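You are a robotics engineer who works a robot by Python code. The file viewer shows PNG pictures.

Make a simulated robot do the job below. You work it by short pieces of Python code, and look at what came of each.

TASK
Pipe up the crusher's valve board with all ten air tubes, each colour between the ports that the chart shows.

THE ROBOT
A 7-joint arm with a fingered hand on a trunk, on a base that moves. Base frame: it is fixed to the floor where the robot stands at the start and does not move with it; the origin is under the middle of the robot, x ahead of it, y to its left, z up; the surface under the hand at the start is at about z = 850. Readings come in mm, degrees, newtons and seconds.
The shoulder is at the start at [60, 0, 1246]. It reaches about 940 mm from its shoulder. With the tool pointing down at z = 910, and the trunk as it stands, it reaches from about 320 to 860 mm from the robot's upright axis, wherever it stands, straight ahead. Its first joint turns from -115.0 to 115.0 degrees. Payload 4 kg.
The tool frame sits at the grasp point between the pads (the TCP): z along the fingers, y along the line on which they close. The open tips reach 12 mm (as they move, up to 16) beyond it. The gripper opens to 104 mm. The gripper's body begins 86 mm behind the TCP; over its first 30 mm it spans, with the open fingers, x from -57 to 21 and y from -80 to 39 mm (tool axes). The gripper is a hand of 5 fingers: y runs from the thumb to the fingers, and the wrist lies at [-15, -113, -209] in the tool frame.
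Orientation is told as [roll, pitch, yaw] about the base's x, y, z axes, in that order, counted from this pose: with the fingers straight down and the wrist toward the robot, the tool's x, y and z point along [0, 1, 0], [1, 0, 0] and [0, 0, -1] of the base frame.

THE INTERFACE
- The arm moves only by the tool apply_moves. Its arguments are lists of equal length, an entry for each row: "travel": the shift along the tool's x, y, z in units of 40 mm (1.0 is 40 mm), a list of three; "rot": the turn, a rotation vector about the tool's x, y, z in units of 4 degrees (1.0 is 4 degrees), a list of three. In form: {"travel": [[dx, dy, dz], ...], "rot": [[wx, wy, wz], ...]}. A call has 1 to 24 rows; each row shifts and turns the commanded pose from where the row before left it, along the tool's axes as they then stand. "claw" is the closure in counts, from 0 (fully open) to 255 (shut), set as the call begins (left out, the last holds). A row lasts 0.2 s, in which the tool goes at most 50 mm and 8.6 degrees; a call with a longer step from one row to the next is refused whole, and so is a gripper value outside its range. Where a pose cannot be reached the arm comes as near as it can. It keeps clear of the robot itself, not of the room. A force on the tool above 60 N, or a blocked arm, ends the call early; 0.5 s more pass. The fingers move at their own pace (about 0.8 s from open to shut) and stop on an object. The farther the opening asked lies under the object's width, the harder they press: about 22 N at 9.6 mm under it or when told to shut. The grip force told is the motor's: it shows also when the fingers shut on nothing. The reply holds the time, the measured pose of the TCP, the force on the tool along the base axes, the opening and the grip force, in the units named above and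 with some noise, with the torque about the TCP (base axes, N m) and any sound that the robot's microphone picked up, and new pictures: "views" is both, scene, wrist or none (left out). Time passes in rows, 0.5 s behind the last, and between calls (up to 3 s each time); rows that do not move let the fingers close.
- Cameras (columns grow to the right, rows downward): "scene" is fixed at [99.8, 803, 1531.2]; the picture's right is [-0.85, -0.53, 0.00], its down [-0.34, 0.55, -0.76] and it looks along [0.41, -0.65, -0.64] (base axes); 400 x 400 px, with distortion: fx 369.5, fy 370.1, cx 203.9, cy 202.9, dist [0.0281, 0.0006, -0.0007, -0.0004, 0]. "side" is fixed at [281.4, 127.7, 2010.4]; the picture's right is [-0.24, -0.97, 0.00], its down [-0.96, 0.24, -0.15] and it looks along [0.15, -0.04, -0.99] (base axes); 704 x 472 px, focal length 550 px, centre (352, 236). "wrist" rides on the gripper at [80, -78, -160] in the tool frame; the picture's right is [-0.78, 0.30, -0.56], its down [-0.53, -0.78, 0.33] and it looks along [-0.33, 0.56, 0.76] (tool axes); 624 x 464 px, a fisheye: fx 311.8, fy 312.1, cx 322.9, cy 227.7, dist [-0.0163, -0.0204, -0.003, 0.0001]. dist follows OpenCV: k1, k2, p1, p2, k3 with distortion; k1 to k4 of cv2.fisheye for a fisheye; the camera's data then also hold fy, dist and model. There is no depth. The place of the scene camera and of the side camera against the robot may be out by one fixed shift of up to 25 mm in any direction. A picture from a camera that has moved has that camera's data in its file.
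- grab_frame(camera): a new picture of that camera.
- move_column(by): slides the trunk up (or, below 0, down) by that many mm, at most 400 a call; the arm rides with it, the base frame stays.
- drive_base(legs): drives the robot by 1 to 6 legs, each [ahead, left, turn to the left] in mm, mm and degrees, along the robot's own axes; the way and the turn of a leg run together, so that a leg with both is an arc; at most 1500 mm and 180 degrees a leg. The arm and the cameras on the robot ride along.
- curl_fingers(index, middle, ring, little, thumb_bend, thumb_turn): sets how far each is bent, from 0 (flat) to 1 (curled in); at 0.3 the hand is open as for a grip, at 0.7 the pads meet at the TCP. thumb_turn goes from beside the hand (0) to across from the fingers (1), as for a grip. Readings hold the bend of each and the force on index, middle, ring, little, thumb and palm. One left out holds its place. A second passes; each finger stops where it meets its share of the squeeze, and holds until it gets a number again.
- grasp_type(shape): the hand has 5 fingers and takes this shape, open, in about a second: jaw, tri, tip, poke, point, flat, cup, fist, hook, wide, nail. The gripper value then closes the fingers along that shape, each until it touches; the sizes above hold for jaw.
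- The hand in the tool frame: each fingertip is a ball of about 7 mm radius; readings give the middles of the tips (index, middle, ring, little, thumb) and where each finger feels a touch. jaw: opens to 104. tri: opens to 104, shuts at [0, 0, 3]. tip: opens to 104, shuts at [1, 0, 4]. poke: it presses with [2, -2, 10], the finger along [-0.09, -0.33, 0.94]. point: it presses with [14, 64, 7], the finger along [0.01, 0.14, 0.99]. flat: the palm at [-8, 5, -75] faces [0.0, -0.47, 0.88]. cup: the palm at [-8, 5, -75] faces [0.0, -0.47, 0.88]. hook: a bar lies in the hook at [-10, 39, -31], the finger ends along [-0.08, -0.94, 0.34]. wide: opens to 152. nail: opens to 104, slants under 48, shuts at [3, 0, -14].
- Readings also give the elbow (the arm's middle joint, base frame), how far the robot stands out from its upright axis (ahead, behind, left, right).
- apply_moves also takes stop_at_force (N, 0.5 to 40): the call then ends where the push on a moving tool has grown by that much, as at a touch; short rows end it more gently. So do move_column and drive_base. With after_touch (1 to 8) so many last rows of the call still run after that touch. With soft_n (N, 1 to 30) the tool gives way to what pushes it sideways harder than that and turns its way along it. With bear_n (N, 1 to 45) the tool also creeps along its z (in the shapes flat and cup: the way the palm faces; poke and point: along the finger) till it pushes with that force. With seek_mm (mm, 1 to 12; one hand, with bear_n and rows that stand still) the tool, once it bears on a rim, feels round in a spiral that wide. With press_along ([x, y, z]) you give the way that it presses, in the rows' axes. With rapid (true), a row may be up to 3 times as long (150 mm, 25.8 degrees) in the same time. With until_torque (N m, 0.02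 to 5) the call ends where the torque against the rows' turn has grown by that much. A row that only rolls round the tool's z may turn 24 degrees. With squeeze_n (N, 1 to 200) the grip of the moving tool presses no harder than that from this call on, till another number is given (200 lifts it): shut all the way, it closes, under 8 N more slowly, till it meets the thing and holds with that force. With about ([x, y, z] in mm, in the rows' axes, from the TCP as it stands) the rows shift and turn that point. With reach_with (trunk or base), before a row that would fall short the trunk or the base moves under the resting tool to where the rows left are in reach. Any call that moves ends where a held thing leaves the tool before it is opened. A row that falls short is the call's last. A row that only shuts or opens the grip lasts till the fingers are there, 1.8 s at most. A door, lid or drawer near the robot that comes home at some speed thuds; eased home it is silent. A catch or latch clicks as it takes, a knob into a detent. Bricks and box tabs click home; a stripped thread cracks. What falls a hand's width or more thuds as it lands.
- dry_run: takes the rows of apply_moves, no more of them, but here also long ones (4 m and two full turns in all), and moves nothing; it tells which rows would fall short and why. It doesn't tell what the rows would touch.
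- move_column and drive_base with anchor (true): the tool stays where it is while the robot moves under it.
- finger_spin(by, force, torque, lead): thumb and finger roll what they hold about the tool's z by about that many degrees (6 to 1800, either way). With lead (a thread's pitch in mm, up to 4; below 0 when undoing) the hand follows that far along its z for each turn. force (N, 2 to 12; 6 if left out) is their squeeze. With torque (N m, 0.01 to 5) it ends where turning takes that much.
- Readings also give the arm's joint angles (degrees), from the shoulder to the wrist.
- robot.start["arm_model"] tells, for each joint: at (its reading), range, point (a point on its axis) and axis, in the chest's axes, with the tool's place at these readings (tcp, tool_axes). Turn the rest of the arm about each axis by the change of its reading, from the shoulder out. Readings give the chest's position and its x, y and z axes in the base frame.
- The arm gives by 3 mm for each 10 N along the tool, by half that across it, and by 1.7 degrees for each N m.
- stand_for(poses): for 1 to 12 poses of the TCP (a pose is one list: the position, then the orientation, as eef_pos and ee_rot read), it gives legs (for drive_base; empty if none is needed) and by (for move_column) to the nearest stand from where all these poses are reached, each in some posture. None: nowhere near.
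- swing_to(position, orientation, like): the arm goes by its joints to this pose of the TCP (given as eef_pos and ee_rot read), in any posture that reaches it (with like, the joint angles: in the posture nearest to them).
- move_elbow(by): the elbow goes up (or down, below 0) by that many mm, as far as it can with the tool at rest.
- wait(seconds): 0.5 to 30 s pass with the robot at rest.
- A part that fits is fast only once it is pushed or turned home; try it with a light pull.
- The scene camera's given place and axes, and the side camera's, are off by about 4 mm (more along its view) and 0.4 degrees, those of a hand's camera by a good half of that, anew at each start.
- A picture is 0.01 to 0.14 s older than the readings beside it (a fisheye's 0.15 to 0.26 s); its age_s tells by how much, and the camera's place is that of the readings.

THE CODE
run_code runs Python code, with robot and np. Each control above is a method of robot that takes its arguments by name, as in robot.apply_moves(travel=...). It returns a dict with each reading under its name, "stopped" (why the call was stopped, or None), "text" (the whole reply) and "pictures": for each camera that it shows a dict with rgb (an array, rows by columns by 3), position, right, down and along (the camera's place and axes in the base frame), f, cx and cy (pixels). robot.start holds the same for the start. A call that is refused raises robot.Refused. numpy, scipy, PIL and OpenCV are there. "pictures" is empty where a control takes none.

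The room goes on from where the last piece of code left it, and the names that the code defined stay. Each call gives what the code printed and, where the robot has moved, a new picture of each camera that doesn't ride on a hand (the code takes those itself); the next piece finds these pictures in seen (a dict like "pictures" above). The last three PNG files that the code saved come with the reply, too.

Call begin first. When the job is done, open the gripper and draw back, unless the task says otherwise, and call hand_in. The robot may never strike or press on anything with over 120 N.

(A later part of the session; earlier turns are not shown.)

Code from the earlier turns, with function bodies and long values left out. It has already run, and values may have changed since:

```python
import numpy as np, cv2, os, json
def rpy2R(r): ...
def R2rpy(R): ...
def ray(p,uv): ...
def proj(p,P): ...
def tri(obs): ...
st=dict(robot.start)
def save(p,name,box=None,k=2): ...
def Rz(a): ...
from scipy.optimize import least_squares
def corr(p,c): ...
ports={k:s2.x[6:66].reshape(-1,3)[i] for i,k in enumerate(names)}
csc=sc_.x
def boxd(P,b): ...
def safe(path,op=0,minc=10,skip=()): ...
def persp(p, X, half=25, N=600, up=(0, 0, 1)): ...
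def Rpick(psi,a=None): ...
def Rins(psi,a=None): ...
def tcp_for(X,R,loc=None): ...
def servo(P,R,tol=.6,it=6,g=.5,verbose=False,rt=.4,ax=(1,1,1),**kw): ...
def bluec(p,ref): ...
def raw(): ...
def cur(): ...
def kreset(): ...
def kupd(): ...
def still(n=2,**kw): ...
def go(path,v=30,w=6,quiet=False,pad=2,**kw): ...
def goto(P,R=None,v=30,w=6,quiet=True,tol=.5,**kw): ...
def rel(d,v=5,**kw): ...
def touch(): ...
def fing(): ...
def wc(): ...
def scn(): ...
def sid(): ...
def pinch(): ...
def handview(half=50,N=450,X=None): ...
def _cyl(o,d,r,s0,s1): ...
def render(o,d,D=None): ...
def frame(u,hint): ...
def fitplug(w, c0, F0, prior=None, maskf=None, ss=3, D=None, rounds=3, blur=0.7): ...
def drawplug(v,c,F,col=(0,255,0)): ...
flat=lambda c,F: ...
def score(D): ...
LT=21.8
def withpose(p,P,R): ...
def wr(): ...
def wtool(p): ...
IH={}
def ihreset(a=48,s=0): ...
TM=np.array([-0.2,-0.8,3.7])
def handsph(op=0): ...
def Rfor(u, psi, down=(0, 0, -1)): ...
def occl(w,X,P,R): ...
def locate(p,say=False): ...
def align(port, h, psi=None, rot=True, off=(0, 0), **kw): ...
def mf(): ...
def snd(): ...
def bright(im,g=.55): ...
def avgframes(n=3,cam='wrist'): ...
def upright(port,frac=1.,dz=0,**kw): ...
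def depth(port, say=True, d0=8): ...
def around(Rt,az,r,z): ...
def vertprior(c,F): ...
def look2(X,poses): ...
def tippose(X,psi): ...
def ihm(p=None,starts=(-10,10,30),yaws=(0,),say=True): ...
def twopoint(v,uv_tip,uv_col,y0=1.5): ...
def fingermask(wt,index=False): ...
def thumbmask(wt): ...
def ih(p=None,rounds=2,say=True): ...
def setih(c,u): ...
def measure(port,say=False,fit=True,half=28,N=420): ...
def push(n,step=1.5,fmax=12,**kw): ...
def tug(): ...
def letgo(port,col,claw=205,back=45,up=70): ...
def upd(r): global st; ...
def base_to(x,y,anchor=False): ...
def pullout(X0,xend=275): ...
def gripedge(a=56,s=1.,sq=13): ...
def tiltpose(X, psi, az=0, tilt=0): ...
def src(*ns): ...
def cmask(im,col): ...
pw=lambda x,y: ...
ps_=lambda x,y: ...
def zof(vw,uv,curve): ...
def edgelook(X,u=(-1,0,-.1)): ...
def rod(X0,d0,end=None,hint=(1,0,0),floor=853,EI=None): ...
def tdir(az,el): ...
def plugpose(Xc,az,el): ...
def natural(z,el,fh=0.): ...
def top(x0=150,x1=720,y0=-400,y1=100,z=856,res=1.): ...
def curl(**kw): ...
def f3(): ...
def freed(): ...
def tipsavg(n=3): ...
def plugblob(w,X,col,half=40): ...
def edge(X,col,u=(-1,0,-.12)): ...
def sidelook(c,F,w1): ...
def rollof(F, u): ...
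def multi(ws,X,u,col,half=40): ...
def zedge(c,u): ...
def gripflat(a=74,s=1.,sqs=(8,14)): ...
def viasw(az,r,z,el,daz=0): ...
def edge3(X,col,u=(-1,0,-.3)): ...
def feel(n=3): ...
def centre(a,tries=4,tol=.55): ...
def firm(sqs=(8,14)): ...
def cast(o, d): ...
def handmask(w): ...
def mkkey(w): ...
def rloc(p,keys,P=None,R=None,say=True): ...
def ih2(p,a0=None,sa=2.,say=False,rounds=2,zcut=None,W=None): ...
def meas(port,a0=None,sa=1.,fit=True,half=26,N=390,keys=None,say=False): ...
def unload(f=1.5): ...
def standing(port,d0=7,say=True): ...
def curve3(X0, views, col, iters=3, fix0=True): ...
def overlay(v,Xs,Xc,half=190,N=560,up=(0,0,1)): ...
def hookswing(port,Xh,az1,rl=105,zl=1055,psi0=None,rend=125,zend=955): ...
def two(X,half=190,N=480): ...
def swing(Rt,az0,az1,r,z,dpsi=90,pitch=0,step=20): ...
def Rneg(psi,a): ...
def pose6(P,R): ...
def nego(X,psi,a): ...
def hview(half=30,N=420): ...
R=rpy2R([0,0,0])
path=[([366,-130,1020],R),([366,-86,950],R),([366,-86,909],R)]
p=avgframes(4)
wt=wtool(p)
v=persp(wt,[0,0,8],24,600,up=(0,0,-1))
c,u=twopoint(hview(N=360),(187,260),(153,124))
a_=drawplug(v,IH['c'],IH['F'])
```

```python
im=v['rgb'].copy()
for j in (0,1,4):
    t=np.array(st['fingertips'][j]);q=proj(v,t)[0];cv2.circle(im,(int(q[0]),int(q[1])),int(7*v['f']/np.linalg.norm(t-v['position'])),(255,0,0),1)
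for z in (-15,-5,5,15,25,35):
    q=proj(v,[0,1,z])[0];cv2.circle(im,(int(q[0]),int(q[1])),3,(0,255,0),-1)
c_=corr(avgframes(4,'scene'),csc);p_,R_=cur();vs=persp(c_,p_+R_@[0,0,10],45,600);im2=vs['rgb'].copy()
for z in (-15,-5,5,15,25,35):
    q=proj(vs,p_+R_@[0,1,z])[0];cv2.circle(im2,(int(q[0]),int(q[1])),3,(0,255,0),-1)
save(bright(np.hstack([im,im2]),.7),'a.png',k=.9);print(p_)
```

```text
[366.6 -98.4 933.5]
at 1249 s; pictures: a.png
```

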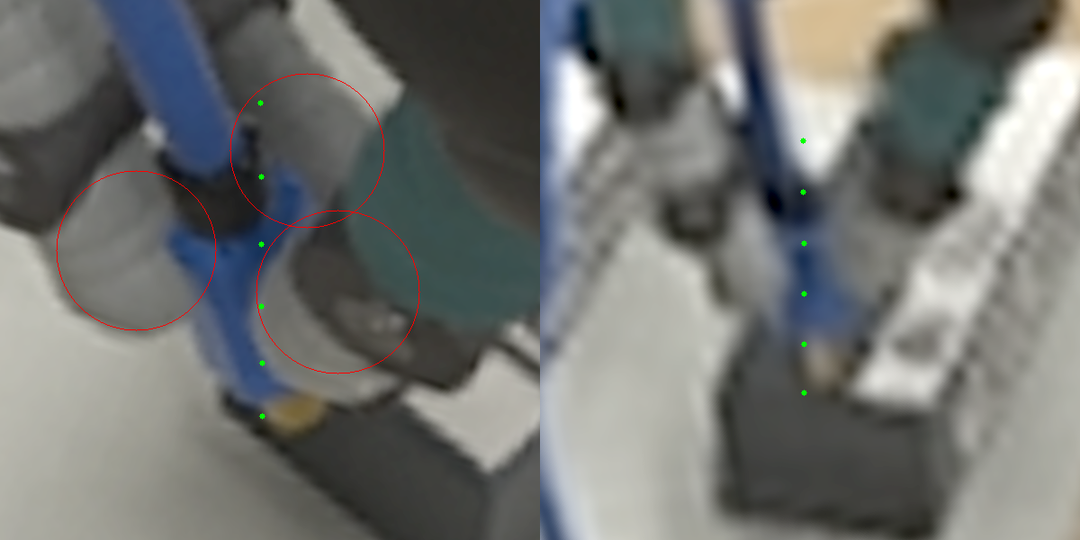

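```python
def fromtip(v,uv_tip,uv_col,ztip):
    r1=ray(v,uv_tip)[0];r2=ray(v,uv_col)[0];o=v['position'];T=o+r1*(ztip-o[2])/r1[2]
    b=r2@(T-o);t=b-np.sqrt(max(40**2-((T-o)@(T-o)-b*b),0));C=o+t*r2;u=(T-C)/np.linalg.norm(T-C);setih(T-u*LT,u);IH.update(r1=r1,r2=r2)
    print('tip',T,'collar',C,'a %.1f yaw %.1f s %.1f'%(IH['a'],IH['yaw'],IH['s']))
fromtip(v,(331,453),(231,172),32.)
G=ports['GIN']
path=[tippose([366,-110,1020],0),tippose([400,-170,1090],12),tippose([480,-170,1100],30),tippose(G+[0,0,175],45),tippose(G+[0,0,100],45),tippose(G+[0,0,30],45)]
if safe(path,op=0,minc=5):
    go(path[:4],v=12,w=3,quiet=True);f3();go(path[4:5],v=8,quiet=True,stop_at_force=3);f3();print(mf())
save(np.hstack([bright(hview(N=420)['rgb'],.7),two([470,-110,980],170,420)]),'a.png',k=1)
```

```text
tip [-1.9 -2.  32. ] collar [ 2.6  4.7 -7.2] a -6.5 yaw -9.7 s 6.3
bend [0.66, 0.71, 0.68] ff [6.6, 4.5, 5.5] tips [[9.6, 10.1, 4.7], [-9.6, 2.7, 3.8], [1.0, -11.2, 3.4]] ['touch: [[7.6, 7.2, 4.4], [-4.2, 0.4, 9.4], -, -, [2.3, -4.6, 4.3]]'] F [-0.2, -0.8, -0.1]
bend [0.66, 0.71, 0.68] ff [6.5, 1.3, 5.6] tips [[9.3, 10.4, 4.4], [-9.6, 2.7, 3.8], [-0.1, -8.8, 3.2]] ['touch: [[6.6, 6.8, 4.3], [-5.3, 0.9, 9.2], -, -, [3.4, -4.2, 3.5]]'] F [-0.2, -0.2, 0.7]
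[-0.   0.2 -0.4]
at 1261 s; pictures: scene, side, a.png
```

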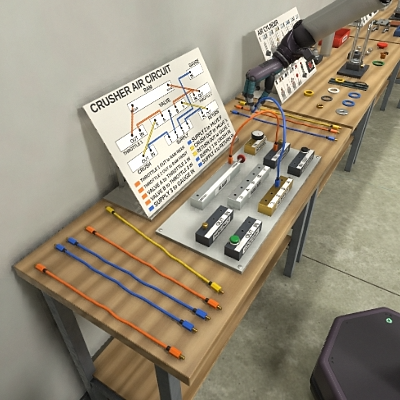

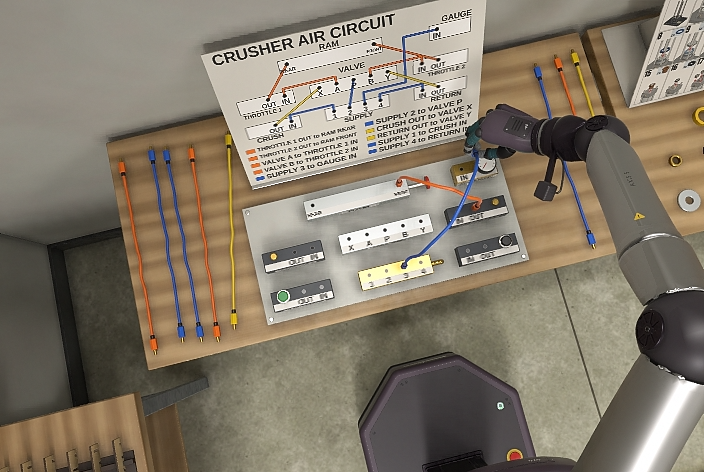

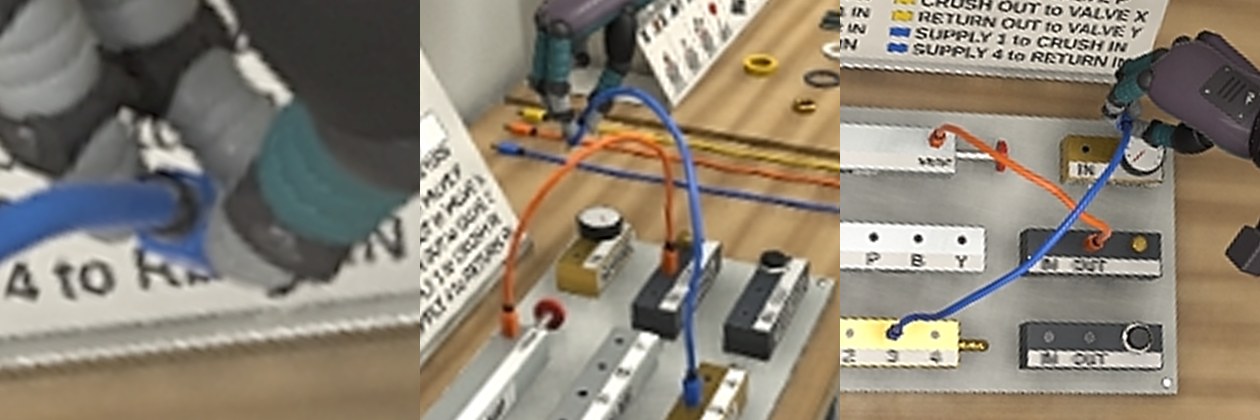

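```python
u=np.array([-np.sin(np.radians(30)),-.08,np.cos(np.radians(30))]);u/=np.linalg.norm(u);setih(TM+[1,1,0]+u*6.5,u)
path=[tippose(G+[0,0,60],45),tippose(G+[0,0,22],45)]
if safe(path,op=0,minc=5):
    go(path,v=6,w=2,quiet=True,stop_at_force=3);still(3);f3();print(mf())
def scv(X,half=40,N=420,n=4): return persp(corr(avgframes(n,'scene'),csc),X,half,N)
def mark(v,Xs,col=(0,255,0)):
    im=v['rgb'].copy()
    for q in proj(v,Xs): cv2.drawMarker(im,(int(round(q[0])),int(round(q[1]))),col,cv2.MARKER_CROSS,9,1)
    return im
p_,R_=cur();tp=p_+R_@IH['tip'];vh=hview(N=420)
save(np.hstack([bright(mark(vh,[IH['tip'],IH['c']-18*IH['u']]),.7),bright(mark(scv(G+[0,0,30]),[G,tp,tp+[0,0,40]]),.8),persp(scn(),[470,-110,960],150,420)['rgb']]),'a.png',k=1)
```

```text
bend [0.65, 0.71, 0.68] ff [6.8, 1.5, 5.7] tips [[9.3, 10.4, 4.4], [-9.6, 2.7, 3.8], [-0.1, -8.8, 3.2]] ['touch: [[7.0, 6.9, 4.1], [-5.0, 2.2, 10.6], -, -, [1.9, -5.1, 3.3]]'] F [-0.1, 0.2, 0.0]
[ 0.1 -0.1  0.1]
at 1267 s; pictures: scene, side, a.png
```

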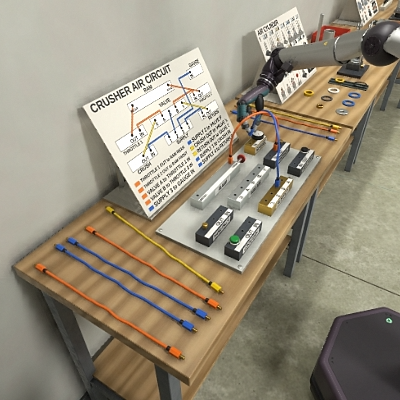

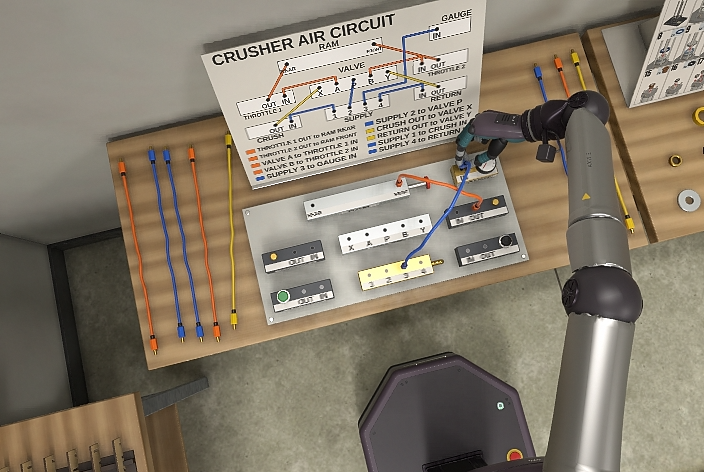

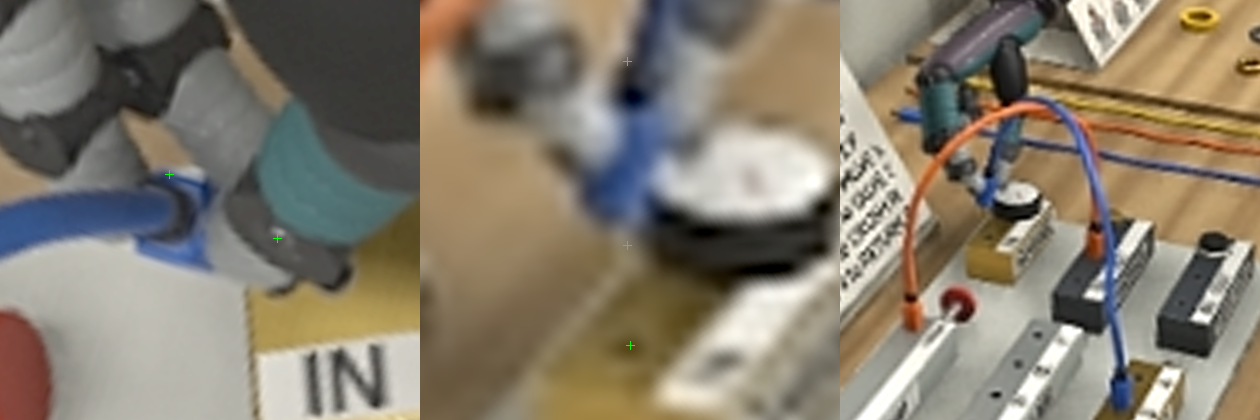

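```python
p=avgframes(6);wt=wtool(p);v=persp(wt,[0,0,6],20,600,up=(0,0,-1));save(bright(v['rgb'],.6),'a.png',k=1.2)
print(v['right'],v['down'],v['along'],feel(4))
```

```text
[-0.7 -0.7 -0. ] [ 0.6 -0.6  0.6] [-0.4  0.4  0.8] (array([[-2.5, -3.6, -0.2],
       [ 3.9, -2.7,  7.3],
       [ 2.2,  4.5, -0.2]]), array([6.5, 0.9, 5.8]))
at 1272 s; pictures: scene, side, a.png
```

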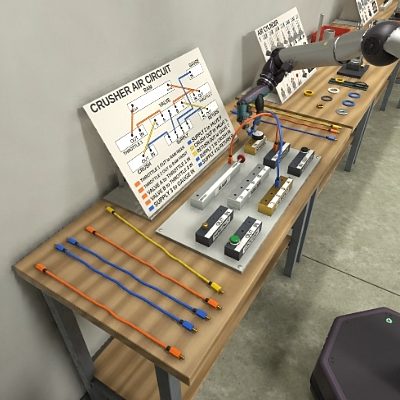

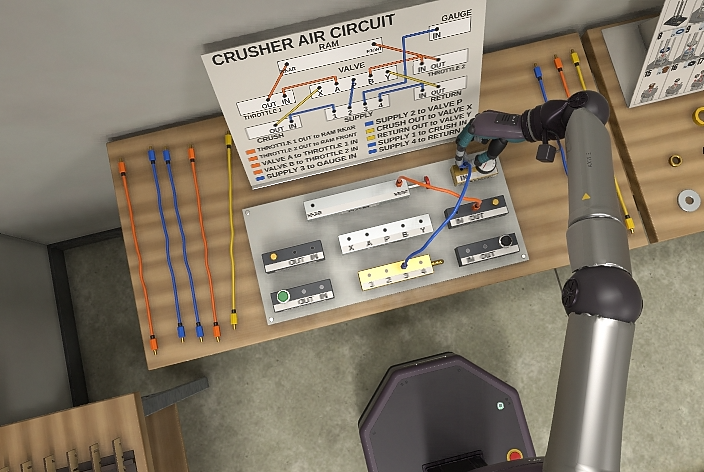

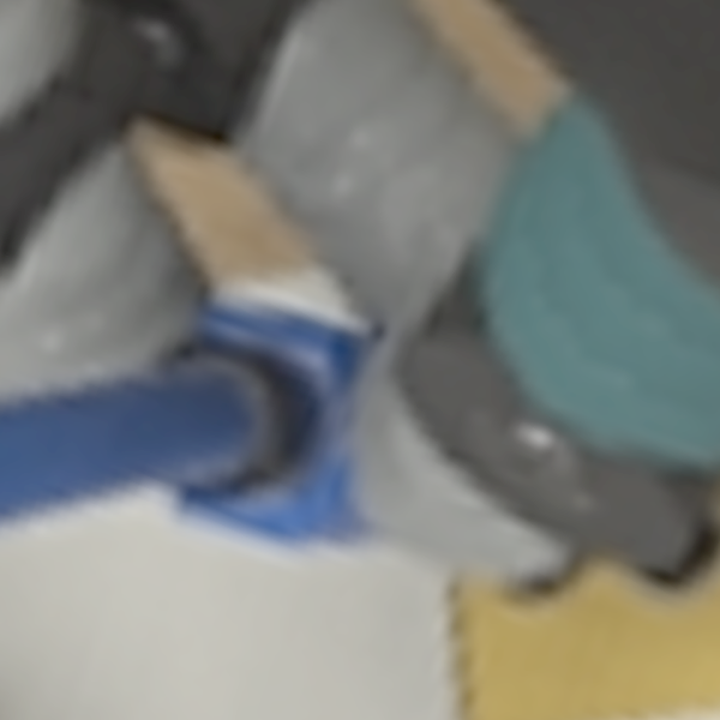

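```python
u=np.array([-.565,.14,.81]);u/=np.linalg.norm(u);PN=np.array([4.6,.8,3.8]);setih(PN+u*8,u)
def touchdown(maxd=14,f=1.,step=1.):
    f0=mf()[2]
    for i in range(int(maxd/step)):
        rel([0,0,-step],v=step,quiet=True,pad=3)
        if mf()[2]-f0>f: return True
    return False
P,R=tippose(G+[0,0,7],45)
if safe([(P,R)],minc=3):
    go([(P,R)],v=3,w=2,quiet=True,stop_at_force=2.5);still(3);print(touchdown(),mf(),cur()[0]+cur()[1]@IH['tip']-G);f3()
    p_,R_=cur();X=p_+R_@PN;u2=np.array([-.03,-.1,1]);R2=Rfor(u2/np.linalg.norm(u2),45);P2=X-R2@[1.2,2,3.8]
    ims=[bright(hview(N=420)['rgb'],.7)]
    if safe([(P2,R2)],minc=3): go([(P2,R2)],v=1,w=2,quiet=True,stop_at_force=3,pad=3);print(mf());f3()
    ims.append(bright(hview(N=420)['rgb'],.7));ims.append(bright(mark(scv(G+[0,0,20]),[G,G+[0,0,40]]),.8));save(np.hstack(ims),'a.png',k=1)
```

```text
NOT OK (20.4, 'thumb', 'dial', [546.0, -168.0, 929.0]) would fall short: row 1 (row 1: joint 4 at its end (1 is at the shoulder); short by 10.0 mm and 8.0 degrees; no clear posture reaches the last pose from here; it does with the base 100.0 mm ahead and 0.0 to the left; it does with the tool turned by [-4.0, -28.0, -9.0] degrees about the base axes; with reach_with the robot looks for a place from which the rows are in reach)
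fingertips at the last pose, as now bent (base frame): [[546.0, -153.0, 930.0], [550.0, -172.0, 922.0], [588.0, -207.0, 969.0], [595.0, -218.0, 966.0], [537.0, -174.0, 928.0]]
at 1274 s; pictures: scene, side
```

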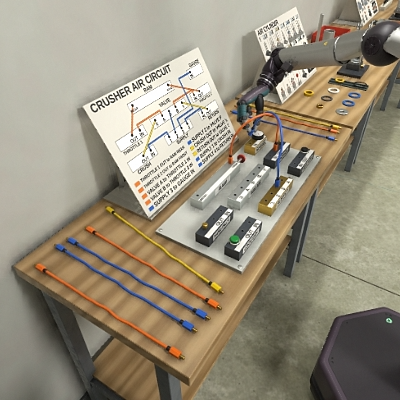

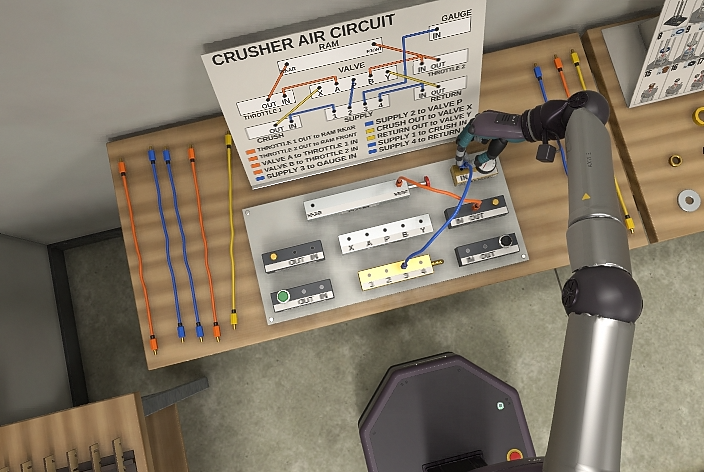

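```python
base_to(20,-170,anchor=True);f3();print(st['joint angles'],st['elbow'])
P,R=tippose(G+[0,0,7],45)
if safe([(P,R)],minc=3):
    go([(P,R)],v=3,w=2,quiet=True,stop_at_force=2.5);still(3);print(touchdown(),mf(),cur()[0]+cur()[1]@IH['tip']-G);f3()
    p_,R_=cur();X=p_+R_@PN;u2=np.array([-.03,-.1,1]);R2=Rfor(u2/np.linalg.norm(u2),45);P2=X-R2@[1.2,2,3.8]
    ims=[bright(hview(N=420)['rgb'],.7)]
    if safe([(P2,R2)],minc=3): go([(P2,R2)],v=1,w=2,quiet=True,stop_at_force=3,pad=3);print(mf());f3()
    ims.append(bright(hview(N=420)['rgb'],.7));ims.append(bright(mark(scv(G+[0,0,20]),[G,G+[0,0,40]]),.8));save(np.hstack(ims),'a.png',k=1)
```

```text
base [18.1, -171.0, -0.1] [544.4, -164.5, 945.1]
bend [0.66, 0.71, 0.68] ff [4.6, 0.4, 4.4] tips [[9.3, 10.4, 4.4], [-9.6, 2.3, 3.3], [1.1, -11.2, 3.1]] ['touch: [[6.9, 5.7, 3.6], [-5.0, 4.0, 8.7], -, -, [3.3, -5.1, 2.4]]'] F [-0.4, -0.7, -0.6]
[29.7, 62.6, 13.3, 88.0, -129.6, -52.3, 81.7] [347.0, -324.0, 1404.8]
True [-0.6 -0.1  1.9] [-0.6 -0.7 -2.9]
bend [0.67, 0.71, 0.69] ff [6.0, 0.8, 5.5] tips [[9.2, 9.4, 3.8], [-8.7, 3.3, 2.8], [0.5, -10.9, 3.4]] ['touch: [[7.0, 5.9, 3.7], [-5.2, 3.2, 9.1], -, -, [2.0, -4.8, 3.0]]'] F [-1.3, 0.0, 1.8]
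[-0.2  0.2  0.5]
bend [0.68, 0.71, 0.67] ff [3.8, 0.1, 3.9] tips [[9.2, 9.4, 3.8], [-8.7, 3.3, 2.8], [0.3, -10.6, 2.7]] ['touch: [[6.9, 5.5, 3.3], -, -, -, [1.8, -6.5, 3.4]]'] F [0.7, 0.2, 0.5]
at 1297 s; pictures: scene, side, a.png
```

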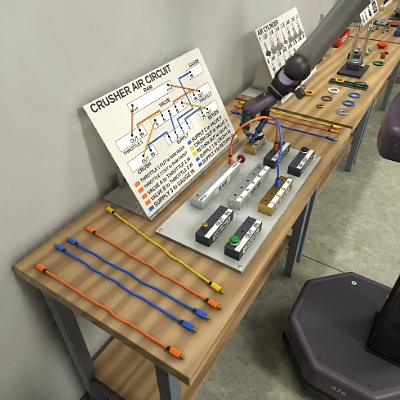

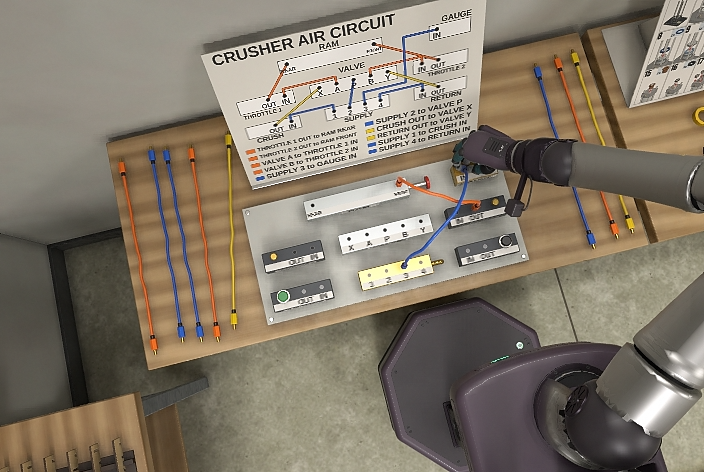

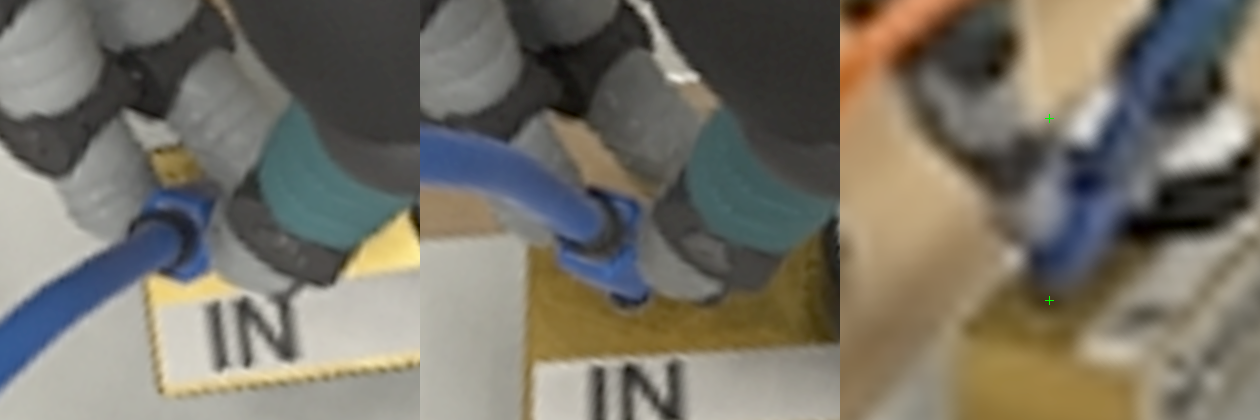

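```python
p=avgframes(6);P,R=locate(p,True);w=withpose(p,P,R);v=persp(w,G+[0,0,10],22,600)
t=np.linspace(0,2*np.pi,24);im=v['rgb'].copy();cv2.polylines(im,[np.round(proj(v,G+4*np.c_[np.cos(t),np.sin(t),0*t])*16).astype(np.int32)],True,(255,255,0),1,cv2.LINE_AA,4)
for z in (10,20,30,40): q=proj(v,G+[0,0,z])[0];cv2.circle(im,(int(q[0]),int(q[1])),3,(0,255,0),-1)
vs=scv(G+[0,0,20],35,600,n=8)
save(bright(np.hstack([im,mark(vs,[G+[0,0,z] for z in (0,10,20,30,40)])]),.65),'a.png',k=1);print(P-G,R2rpy(R),w['position']-G,v['right'],vs['right'])
```

```text
locate [-0.6  0.5 -0.4] [-0.13, 0.12, -0.2] {'X': 0.2, 'A': 0.1, 'P': 0.0, 'B': 0.2, 'Y': 0.3, 'T2IN': 0.1, 'S4': 0.0, 'RIN': 0.5}
[-1.9 -2.8 30.2] [ 1.7 -5.5 44.7] [-124.1  -14.1  186.4] [ 0.1 -1.   0. ] [-0.9 -0.4  0. ]
at 1297 s; pictures: a.png
```

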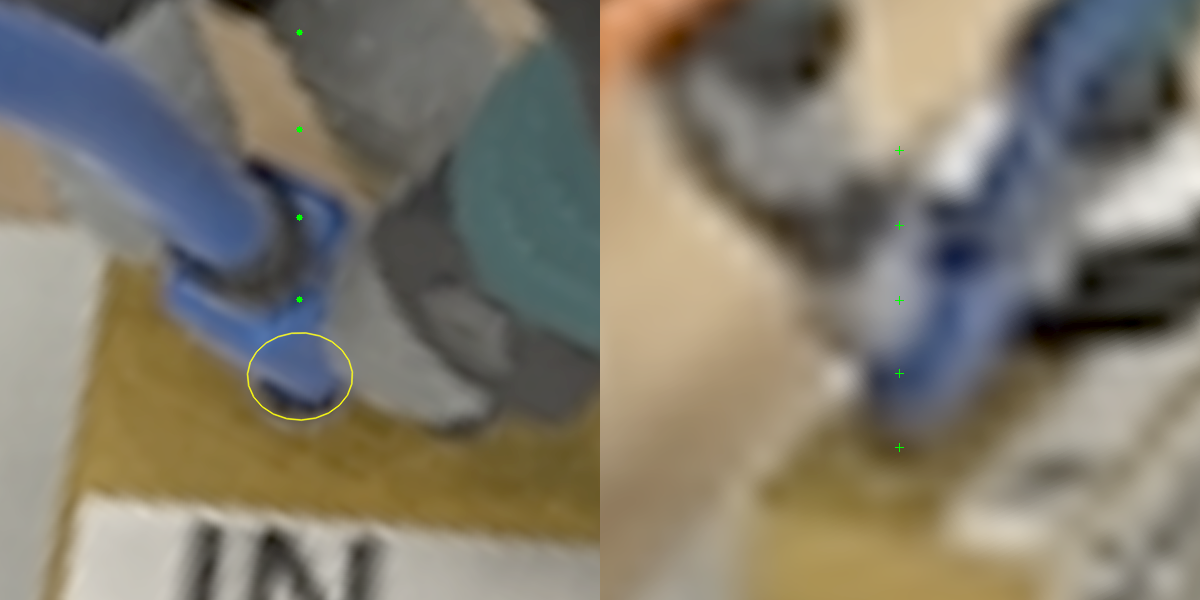

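```python
Cc,e1=tri([(v,(243,247)),(vs,(365,245))]);Hb,e2=tri([(v,(322,335)),(vs,(305,405))]);print(Cc-G,e1,Hb-G,e2)
u=(Hb-Cc)/np.linalg.norm(Hb-Cc);wt=wtool(p);m0=fingermask(wt,False)
hs=cv2.cvtColor(p['rgb'],cv2.COLOR_RGB2HSV)
q0,q1=proj(w,[Cc-u*2,Cc-u*30])
def mk(xx,yy):
    d=(q1-q0)/np.linalg.norm(q1-q0);return m0(xx,yy)|(((xx-q0[0])*d[0]+(yy-q0[1])*d[1])>1)
best=[]
for ro in (0,20,40):
    F0=frame(u,Rz(ro)@[1,0,0]);pr=lambda c,F:np.r_[(proj(vs,c-F[:,2]*14.5)[0]-(365,245))/8,(proj(vs,c+F[:,2]*11)[0]-(305,405))/12]
    c,F,e=fitplug(w,Cc+u*14.5,F0,prior=pr,maskf=mk,rounds=3);print(ro,'tip',c+F[:,2]*LT-G,'tilt',np.degrees(F[:2,2]),round(e,2));best.append((e,c,F))
e,c,F=min(best,key=lambda b:b[0]);save(bright(np.hstack([drawplug(v,c,F),drawplug(vs,c,F)]),.65),'a.png',k=.8)
```

```text
[-9.9  2.5 30.5] [9.140175849119471, 5.1979993786379115] [ 0.2 -1.6  4.9] [3.2994908884875214, 2.098599169319029]
0 tip [ 3.6 -1.  -2.7] tilt [21.9 -4.5] 0.47
20 tip [ 4.5 -0.6 -2.5] tilt [23.1 -3.9] 0.46
40 tip [ 4.8 -0.8 -2.8] tilt [23.1 -4.5] 0.45
at 1297 s; pictures: a.png
```

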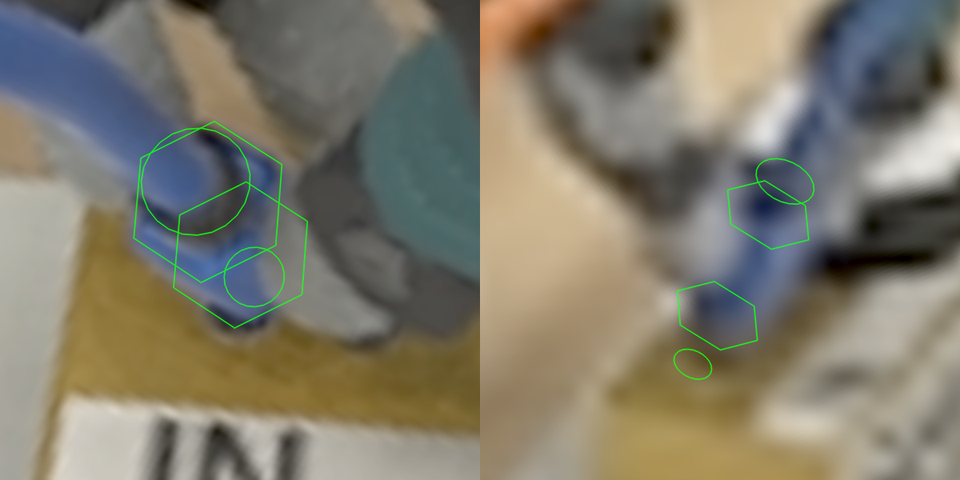

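```python
still(3,claw=255,squeeze_n=8);f3();z0=cur()[0][2]
for i in range(5):
    f=mf()[2];dz=.7 if f>2.8 else (-.9 if f<1. else 0)
    rel([2.2,-.4,dz],v=1.2,quiet=True,pad=3);print(mf(),round(cur()[0][2]-z0,1),[st['finger forces'][j] for j in (0,1,4)])
def portview(port,half=22,N=480,sh=35):
    X=ports[port];p=avgframes(3);P,R=locate(p);w=withpose(p,P,R);v=persp(w,X+[0,0,10],half,N);IH.update(P=P,R=R,p=p,v=v,w=w)
    t=np.linspace(0,2*np.pi,24);im=mark(v,[X+[0,0,z] for z in (10,20,30,40)]);cv2.polylines(im,[np.round(proj(v,X+4.5*np.c_[np.cos(t),np.sin(t),0*t])*16).astype(np.int32)],True,(255,255,0),1,cv2.LINE_AA,4)
    vs=scv(X+[0,0,20],sh,N,n=6);IH['vs']=vs
    return bright(np.hstack([im,mark(vs,[X+[0,0,z] for z in (0,10,20,30,40)])]),.65)
save(portview('GIN'),'a.png',k=1);f3()
```

```text
bend [0.68, 0.71, 0.67] ff [3.9, 0.0, 3.8] tips [[9.2, 9.4, 3.8], [-8.7, 3.3, 2.8], [0.3, -10.6, 2.7]] ['touch: [[6.8, 4.9, 4.1], -, -, -, [2.1, -5.7, 2.9]]'] F [0.3, -0.4, 0.1]
[-1.2  0.1  2.6] -0.5 [6.6, 0.0, 7.1]
[-2.  -0.2  4.5] -0.5 [6.4, 0.1, 8.0]
[-0.4 -0.2  0.6] -0.0 [3.9, 0.0, 4.1]
[-0.5  0.1  1.6] -0.8 [4.1, 0.0, 4.0]
[-1.3 -0.1  2.1] -0.6 [6.5, 0.0, 6.9]
bend [0.66, 0.72, 0.69] ff [6.5, 0.0, 6.9] tips [[8.6, 11.3, 5.9], [-9.5, 0.7, 1.8], [0.3, -10.2, 3.2]] ['touch: [[6.7, 7.3, 4.1], -, -, -, [2.0, -4.7, 2.6]]'] F [0.0, 0.2, 2.5]
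at 1305 s; pictures: scene, side, a.png
```

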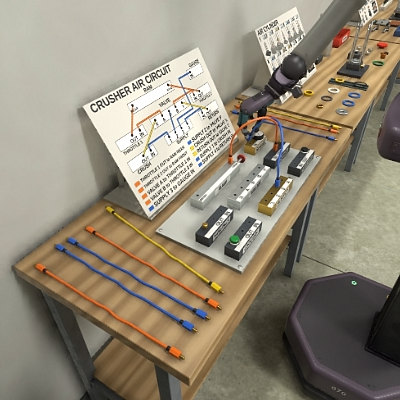

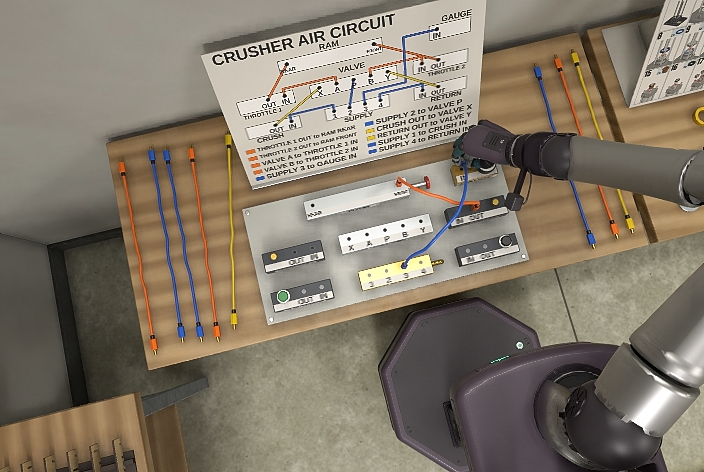

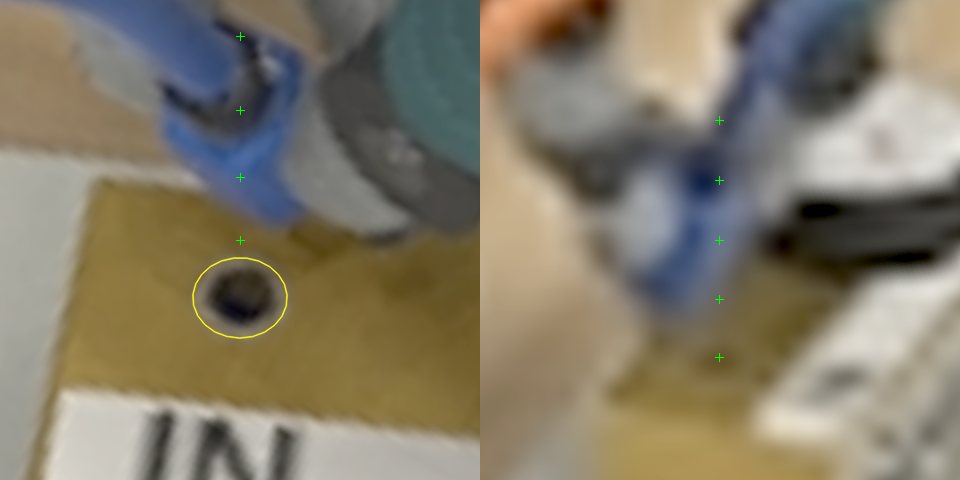

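```python
def fitend(p,P,R,c0,F0,ztip=None,vs=None,rolls=(0,),say=True):
    # near end-on fit; tube and thumb masked; the axis runs through the pinch
    w=withpose(p,P,R);wt=wtool(p);m0=fingermask(wt,False);u=F0[:,2];out=[]
    T=np.array(st['fingertips']);pin=P+R@(T[0]+T[4])/2
    q0=proj(w,c0-u*18)[0];q1=proj(w,c0-u*45)[0];d=(q1-q0)/np.linalg.norm(q1-q0)
    mk=lambda xx,yy:m0(xx,yy)|(((xx-q0[0])*d[0]+(yy-q0[1])*d[1])>1.5)
    def pr(c,F):
        u=F[:,2];o=[np.cross(pin-c,u)/1.5]
        if ztip is not None: o.append([((c+u*LT)[2]-2.5*np.hypot(u[0],u[1])-ztip)/.3])
        return np.concatenate(o)
    for ro in rolls:
        c,F,e=fitplug(w,c0,F0@Rz(ro),prior=pr,maskf=mk,rounds=3);out.append((e,c,F))
    e,c,F=min(out,key=lambda b:b[0]);IH.update(c=R.T@(c-P),F=R.T@F);setih(IH['c'],IH['F'][:,2]);IH.update(P=P,R=R,uw=F[:,2],e=e)
    if say: print('tip',c+F[:,2]*LT,'tilt',np.degrees(F[:2,2]),'a %.1f yaw %.1f s %.1f e %.2f'%(IH['a'],IH['yaw'],IH['s'],e),'tip in hand',IH['tip'])
    return c,F
c1,F1=fitend(IH['p'],IH['P'],IH['R'],c+[9,-2,3],F,ztip=892,rolls=(0,20,40));print(G)
save(bright(np.hstack([drawplug(IH['v'],c1,F1),drawplug(IH['vs'],c1,F1)]),.65),'a.png',k=1)
```

```text
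tip [ 554.9 -166.9  892.7] tilt [20.8 -7.8] a -22.3 yaw 3.9 s 3.1 e 0.28 tip in hand [-2.7  0.8 29.5]
[ 541.8 -163.5  892. ]
at 1305 s; pictures: a.png
```

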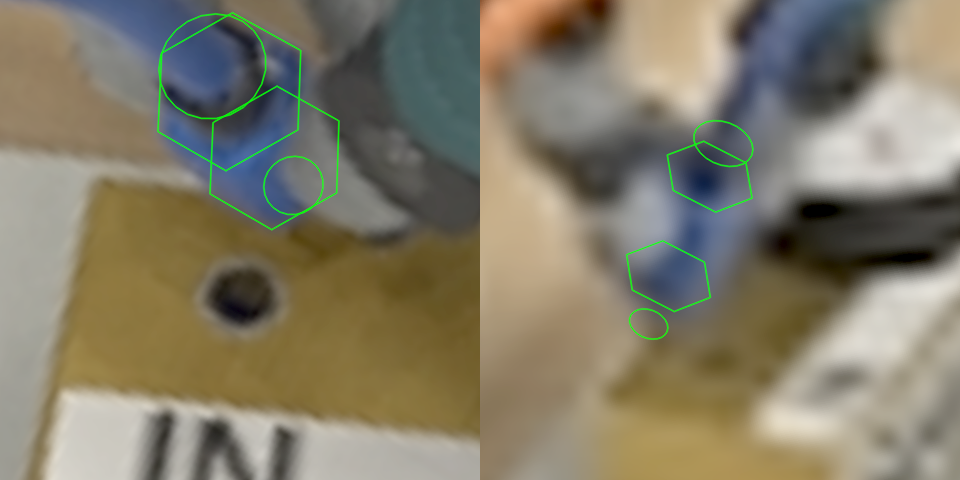

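```python
rel([0,0,7],v=3,quiet=True)
P,R=tippose(G+[-3,8,8],45);print(R2rpy(R))
if safe([(P,R)],minc=3):
    go([(P,R)],v=3,w=2,quiet=True,stop_at_force=2.5);still(3);f3();print(touchdown(16,f=.9),mf(),cur()[0]+cur()[1]@IH['tip']-G)
    portview('GIN');P,R=IH['P'],IH['R'];c1,F1=fitend(IH['p'],P,R,P+R@IH['c'],R@IH['F'],ztip=892-.3,rolls=(0,-15,15))
    save(bright(np.hstack([IH['v']['rgb'],drawplug(IH['v'],c1,F1),drawplug(IH['vs'],c1,F1)]),.65),'a.png',k=1)
```

```text
[22.3  3.9 45. ]
bend [0.67, 0.71, 0.69] ff [3.9, 0.0, 3.8] tips [[8.7, 9.9, 3.8], [-9.3, 2.9, 2.8], [0.2, -11.1, 3.0]] ['touch: [[7.3, 4.4, 4.3], -, -, -, [2.7, -5.8, 4.3]]'] F [-1.1, 0.3, -1.3]
True [-0.3 -0.1  0.7] [-3.3  7.4  0.5]
tip [ 542.5 -151.3  892.2] tilt [10.5  8.1] a -23.8 yaw 17.4 s 3.7 e 0.43 tip in hand [-2.1  6.5 29.6]
at 1316 s; pictures: scene, side, a.png
```

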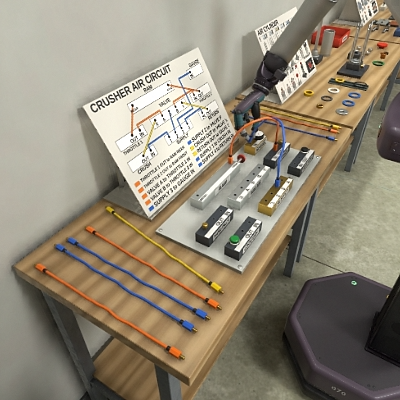

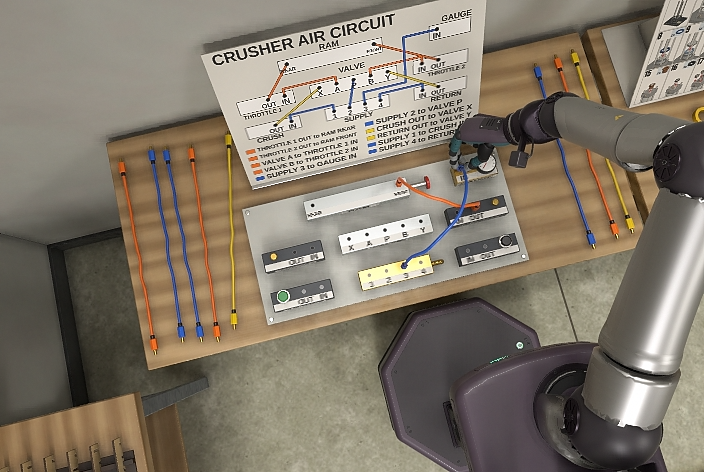

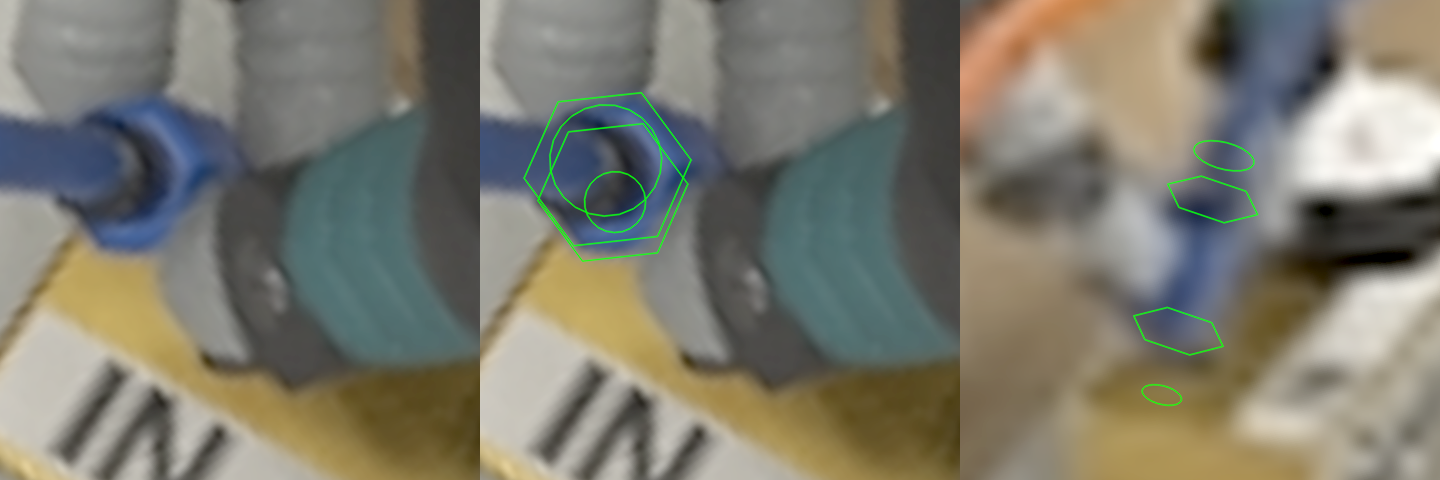

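```python
rel([0,0,7],v=3,quiet=True)
Rv=rpy2R([0,-3,45]);path=[(np.array([536,-165,935.]),Rv),(np.array([497,-165,935.]),Rv),(np.array([497,-165,914.]),Rv)]
if safe(path,minc=3):
    go(path[:2],v=5,w=2,quiet=True,stop_at_force=3);still(4,claw=255,squeeze_n=14);f3();ims=[bright(hview(N=360)['rgb'],.7)]
    go(path[2:],v=3,quiet=True,stop_at_force=2.5,pad=3);print(mf())
    for dx in (10,4,4):
        r=rel([dx,0,0],v=1.5,quiet=True,stop_at_force=4,pad=3);print(cur()[0],mf());f3();ims.append(bright(hview(N=360)['rgb'],.7))
        if r['stopped']: break
    save(np.hstack(ims),'a.png',k=1)
```

```text
bend [0.67, 0.72, 0.68] ff [5.7, 0.0, 5.7] tips [[8.6, 11.6, 3.6], [-9.5, 0.5, 2.9], [-0.2, -9.6, 2.4]] ['touch: [[7.7, 6.3, 4.4], -, -, -, [2.6, -4.8, 3.4]]'] F [-0.3, -0.9, -0.7]
[ 0.2 -0.2 -0. ]
[ 507.4 -165.   914.3] [-0.3 -0.2  0.1]
bend [0.67, 0.72, 0.69] ff [5.7, 0.1, 5.8] tips [[9.3, 9.4, 3.4], [-9.5, 0.5, 2.9], [0.7, -10.8, 3.7]] ['touch: [[7.1, 5.6, 4.2], -, -, -, [2.2, -6.3, 2.4]]'] F [-0.7, 0.0, -0.5]
[ 511.3 -164.9  914.4] [-1.2 -0.5 -0.1]
bend [0.67, 0.72, 0.68] ff [5.4, 0.0, 6.3] tips [[9.3, 9.4, 3.4], [-9.5, 0.5, 2.9], [0.7, -10.8, 3.7]] ['touch: [[8.2, 5.1, 3.3], -, -, -, [2.2, -6.0, 3.3]]'] F [-1.3, -0.7, -0.9]
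[ 514.9 -164.7  914.6] [-0.4 -0.5 -0.2]
bend [0.67, 0.72, 0.68] ff [5.5, 0.0, 6.3] tips [[9.8, 10.7, 3.8], [-9.5, 0.5, 2.9], [0.6, -10.9, 2.8]] ['touch: [[7.6, 5.4, 4.1], -, -, -, [2.2, -6.2, 3.3]]'] F [-0.7, -0.5, 0.1]
at 1331 s; pictures: scene, side, a.png
```

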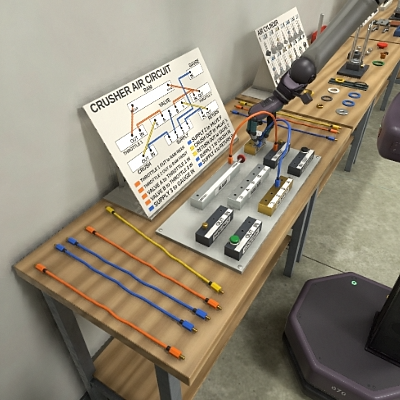

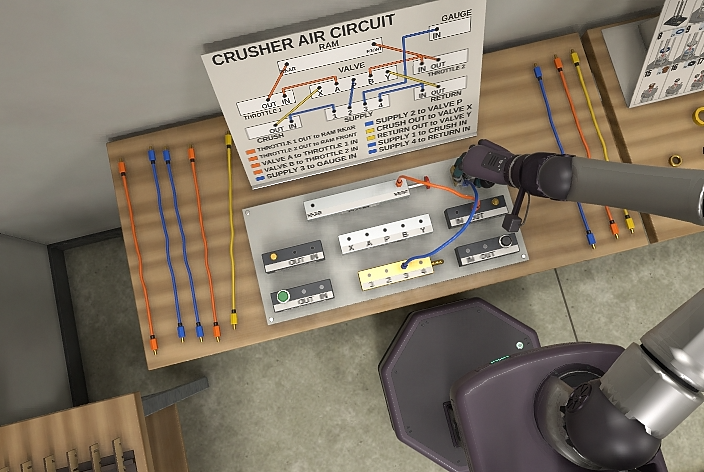

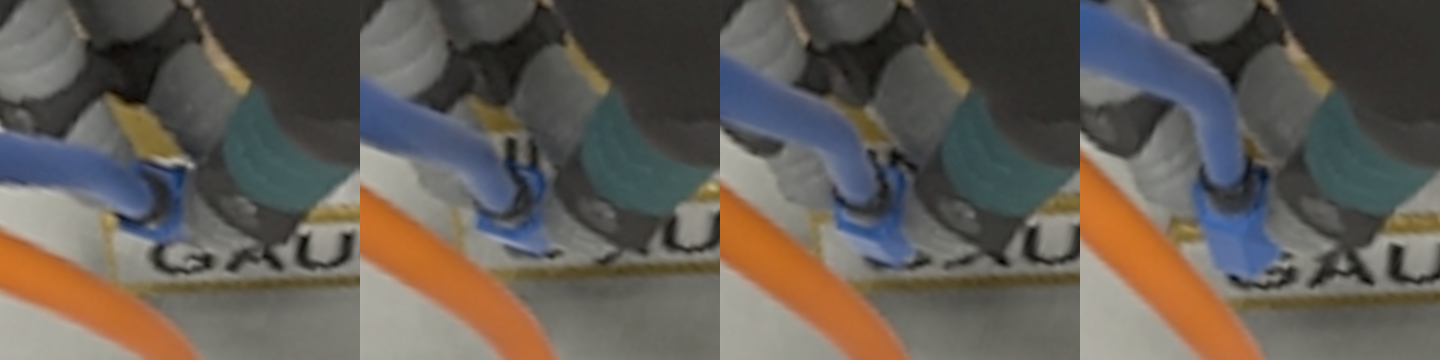

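```python
r=rel([1.5,0,0],v=1.5,quiet=True,pad=3);rel([-2,0,0],v=2,quiet=True);rel([0,0,17],v=4,quiet=True);ims=[bright(hview(N=480)['rgb'],.7)]
p_,R_=cur();goto([543,-157,929],R_,v=4);still(3);f3();print(touchdown(14,f=.9),mf(),cur()[0])
portview('GIN');P,R=IH['P'],IH['R'];T=np.array(st['fingertips']);pin=P+R@(T[0]+T[4])/2
c1,F1=fitend(IH['p'],P,R,np.r_[pin[:2],892+LT],frame([0.1,0,-1],R@IH['F'][:,0]),ztip=892-.3,rolls=(0,-20,20))
save(np.hstack(ims+[bright(drawplug(IH['v'],c1,F1),.65),bright(drawplug(IH['vs'],c1,F1),.65)]),'a.png',k=1)
```

```text
bend [0.67, 0.72, 0.68] ff [6.0, 0.0, 6.1] tips [[9.8, 10.7, 3.8], [-9.5, 0.5, 2.9], [0.1, -11.1, 2.9]] ['touch: [[7.4, 6.1, 3.6], -, -, -, [3.0, -5.1, 2.7]]'] F [-0.3, 0.2, 0.5]
True [-0.1  0.3  1.3] [ 542.9 -157.1  920.9]
tip [ 541.8 -150.7  892. ] tilt [0.6 4.1] a 2.2 yaw 0.4 s 4.5 e 0.44 tip in hand [ 4.4  2.8 29.8]
at 1348 s; pictures: scene, side, a.png
```

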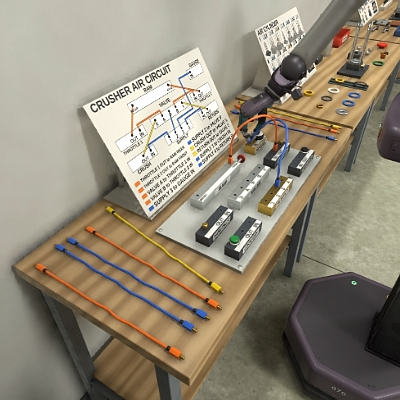

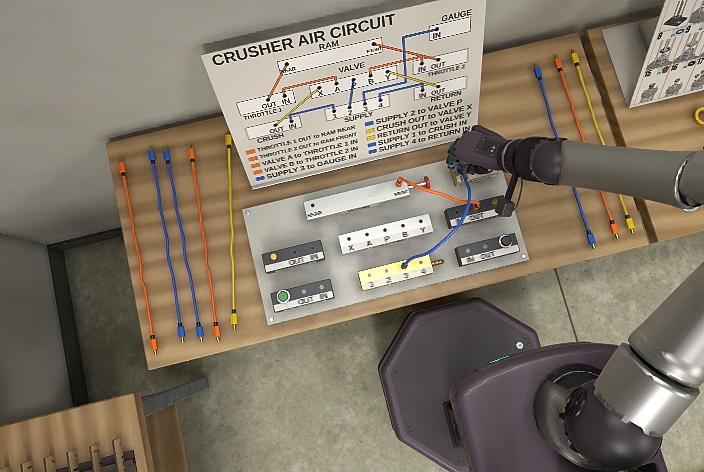

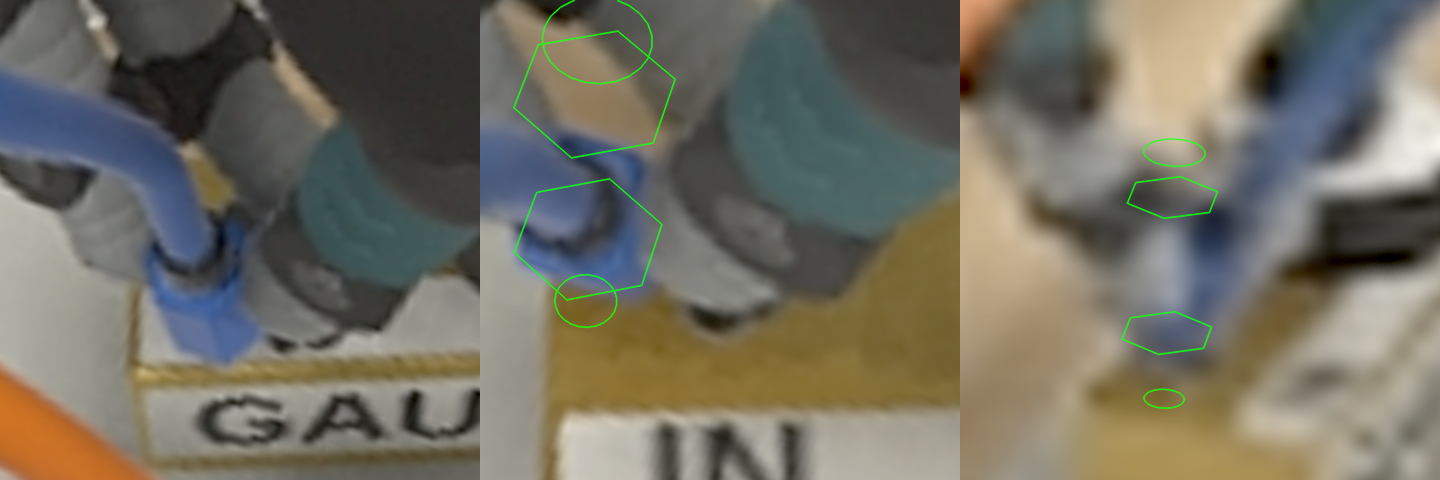

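```python
def guess(v,uv_col,uv_hb,ztip):
    # axis from two clicked points (collar top, hex bottom), tip resting at height ztip
    r1=ray(v,uv_col)[0];r2=ray(v,uv_hb)[0];o=v['position']
    def f(t):
        C=o+t[0]*r1;H=o+t[1]*r2;u=(H-C)/np.linalg.norm(H-C);return [np.linalg.norm(H-C)-29,(H+u*10.8)[2]-2.5*np.hypot(*u[:2])-ztip]
    L=np.linalg.norm(o-G);s=least_squares(f,[L-42,L-12]);C=o+s.x[0]*r1;H=o+s.x[1]*r2;u=(H-C)/np.linalg.norm(H-C);return H-u*11,u
c0,u0=guess(IH['v'],(88,203),(130,250),891.7);print(c0+u0*LT,np.degrees(u0[:2]))
c1,F1=fitend(IH['p'],P,R,c0,frame(u0,[1,0,0]),ztip=891.7,rolls=(0,20,40))
v=persp(IH['w'],c1,18,480);save(bright(np.hstack([v['rgb'],drawplug(v,c1,F1),drawplug(IH['vs'],c1,F1)]),.65),'a.png',k=1)
```

```text
[ 545.3 -154.3  892.8] [25.3 -4.4]
tip [ 542.9 -150.4  892.8] tilt [22.1  3.4] a -14.1 yaw 15.5 s 2.2 e 0.43 tip in hand [ 3.8  3.9 29. ]
at 1348 s; pictures: a.png
```

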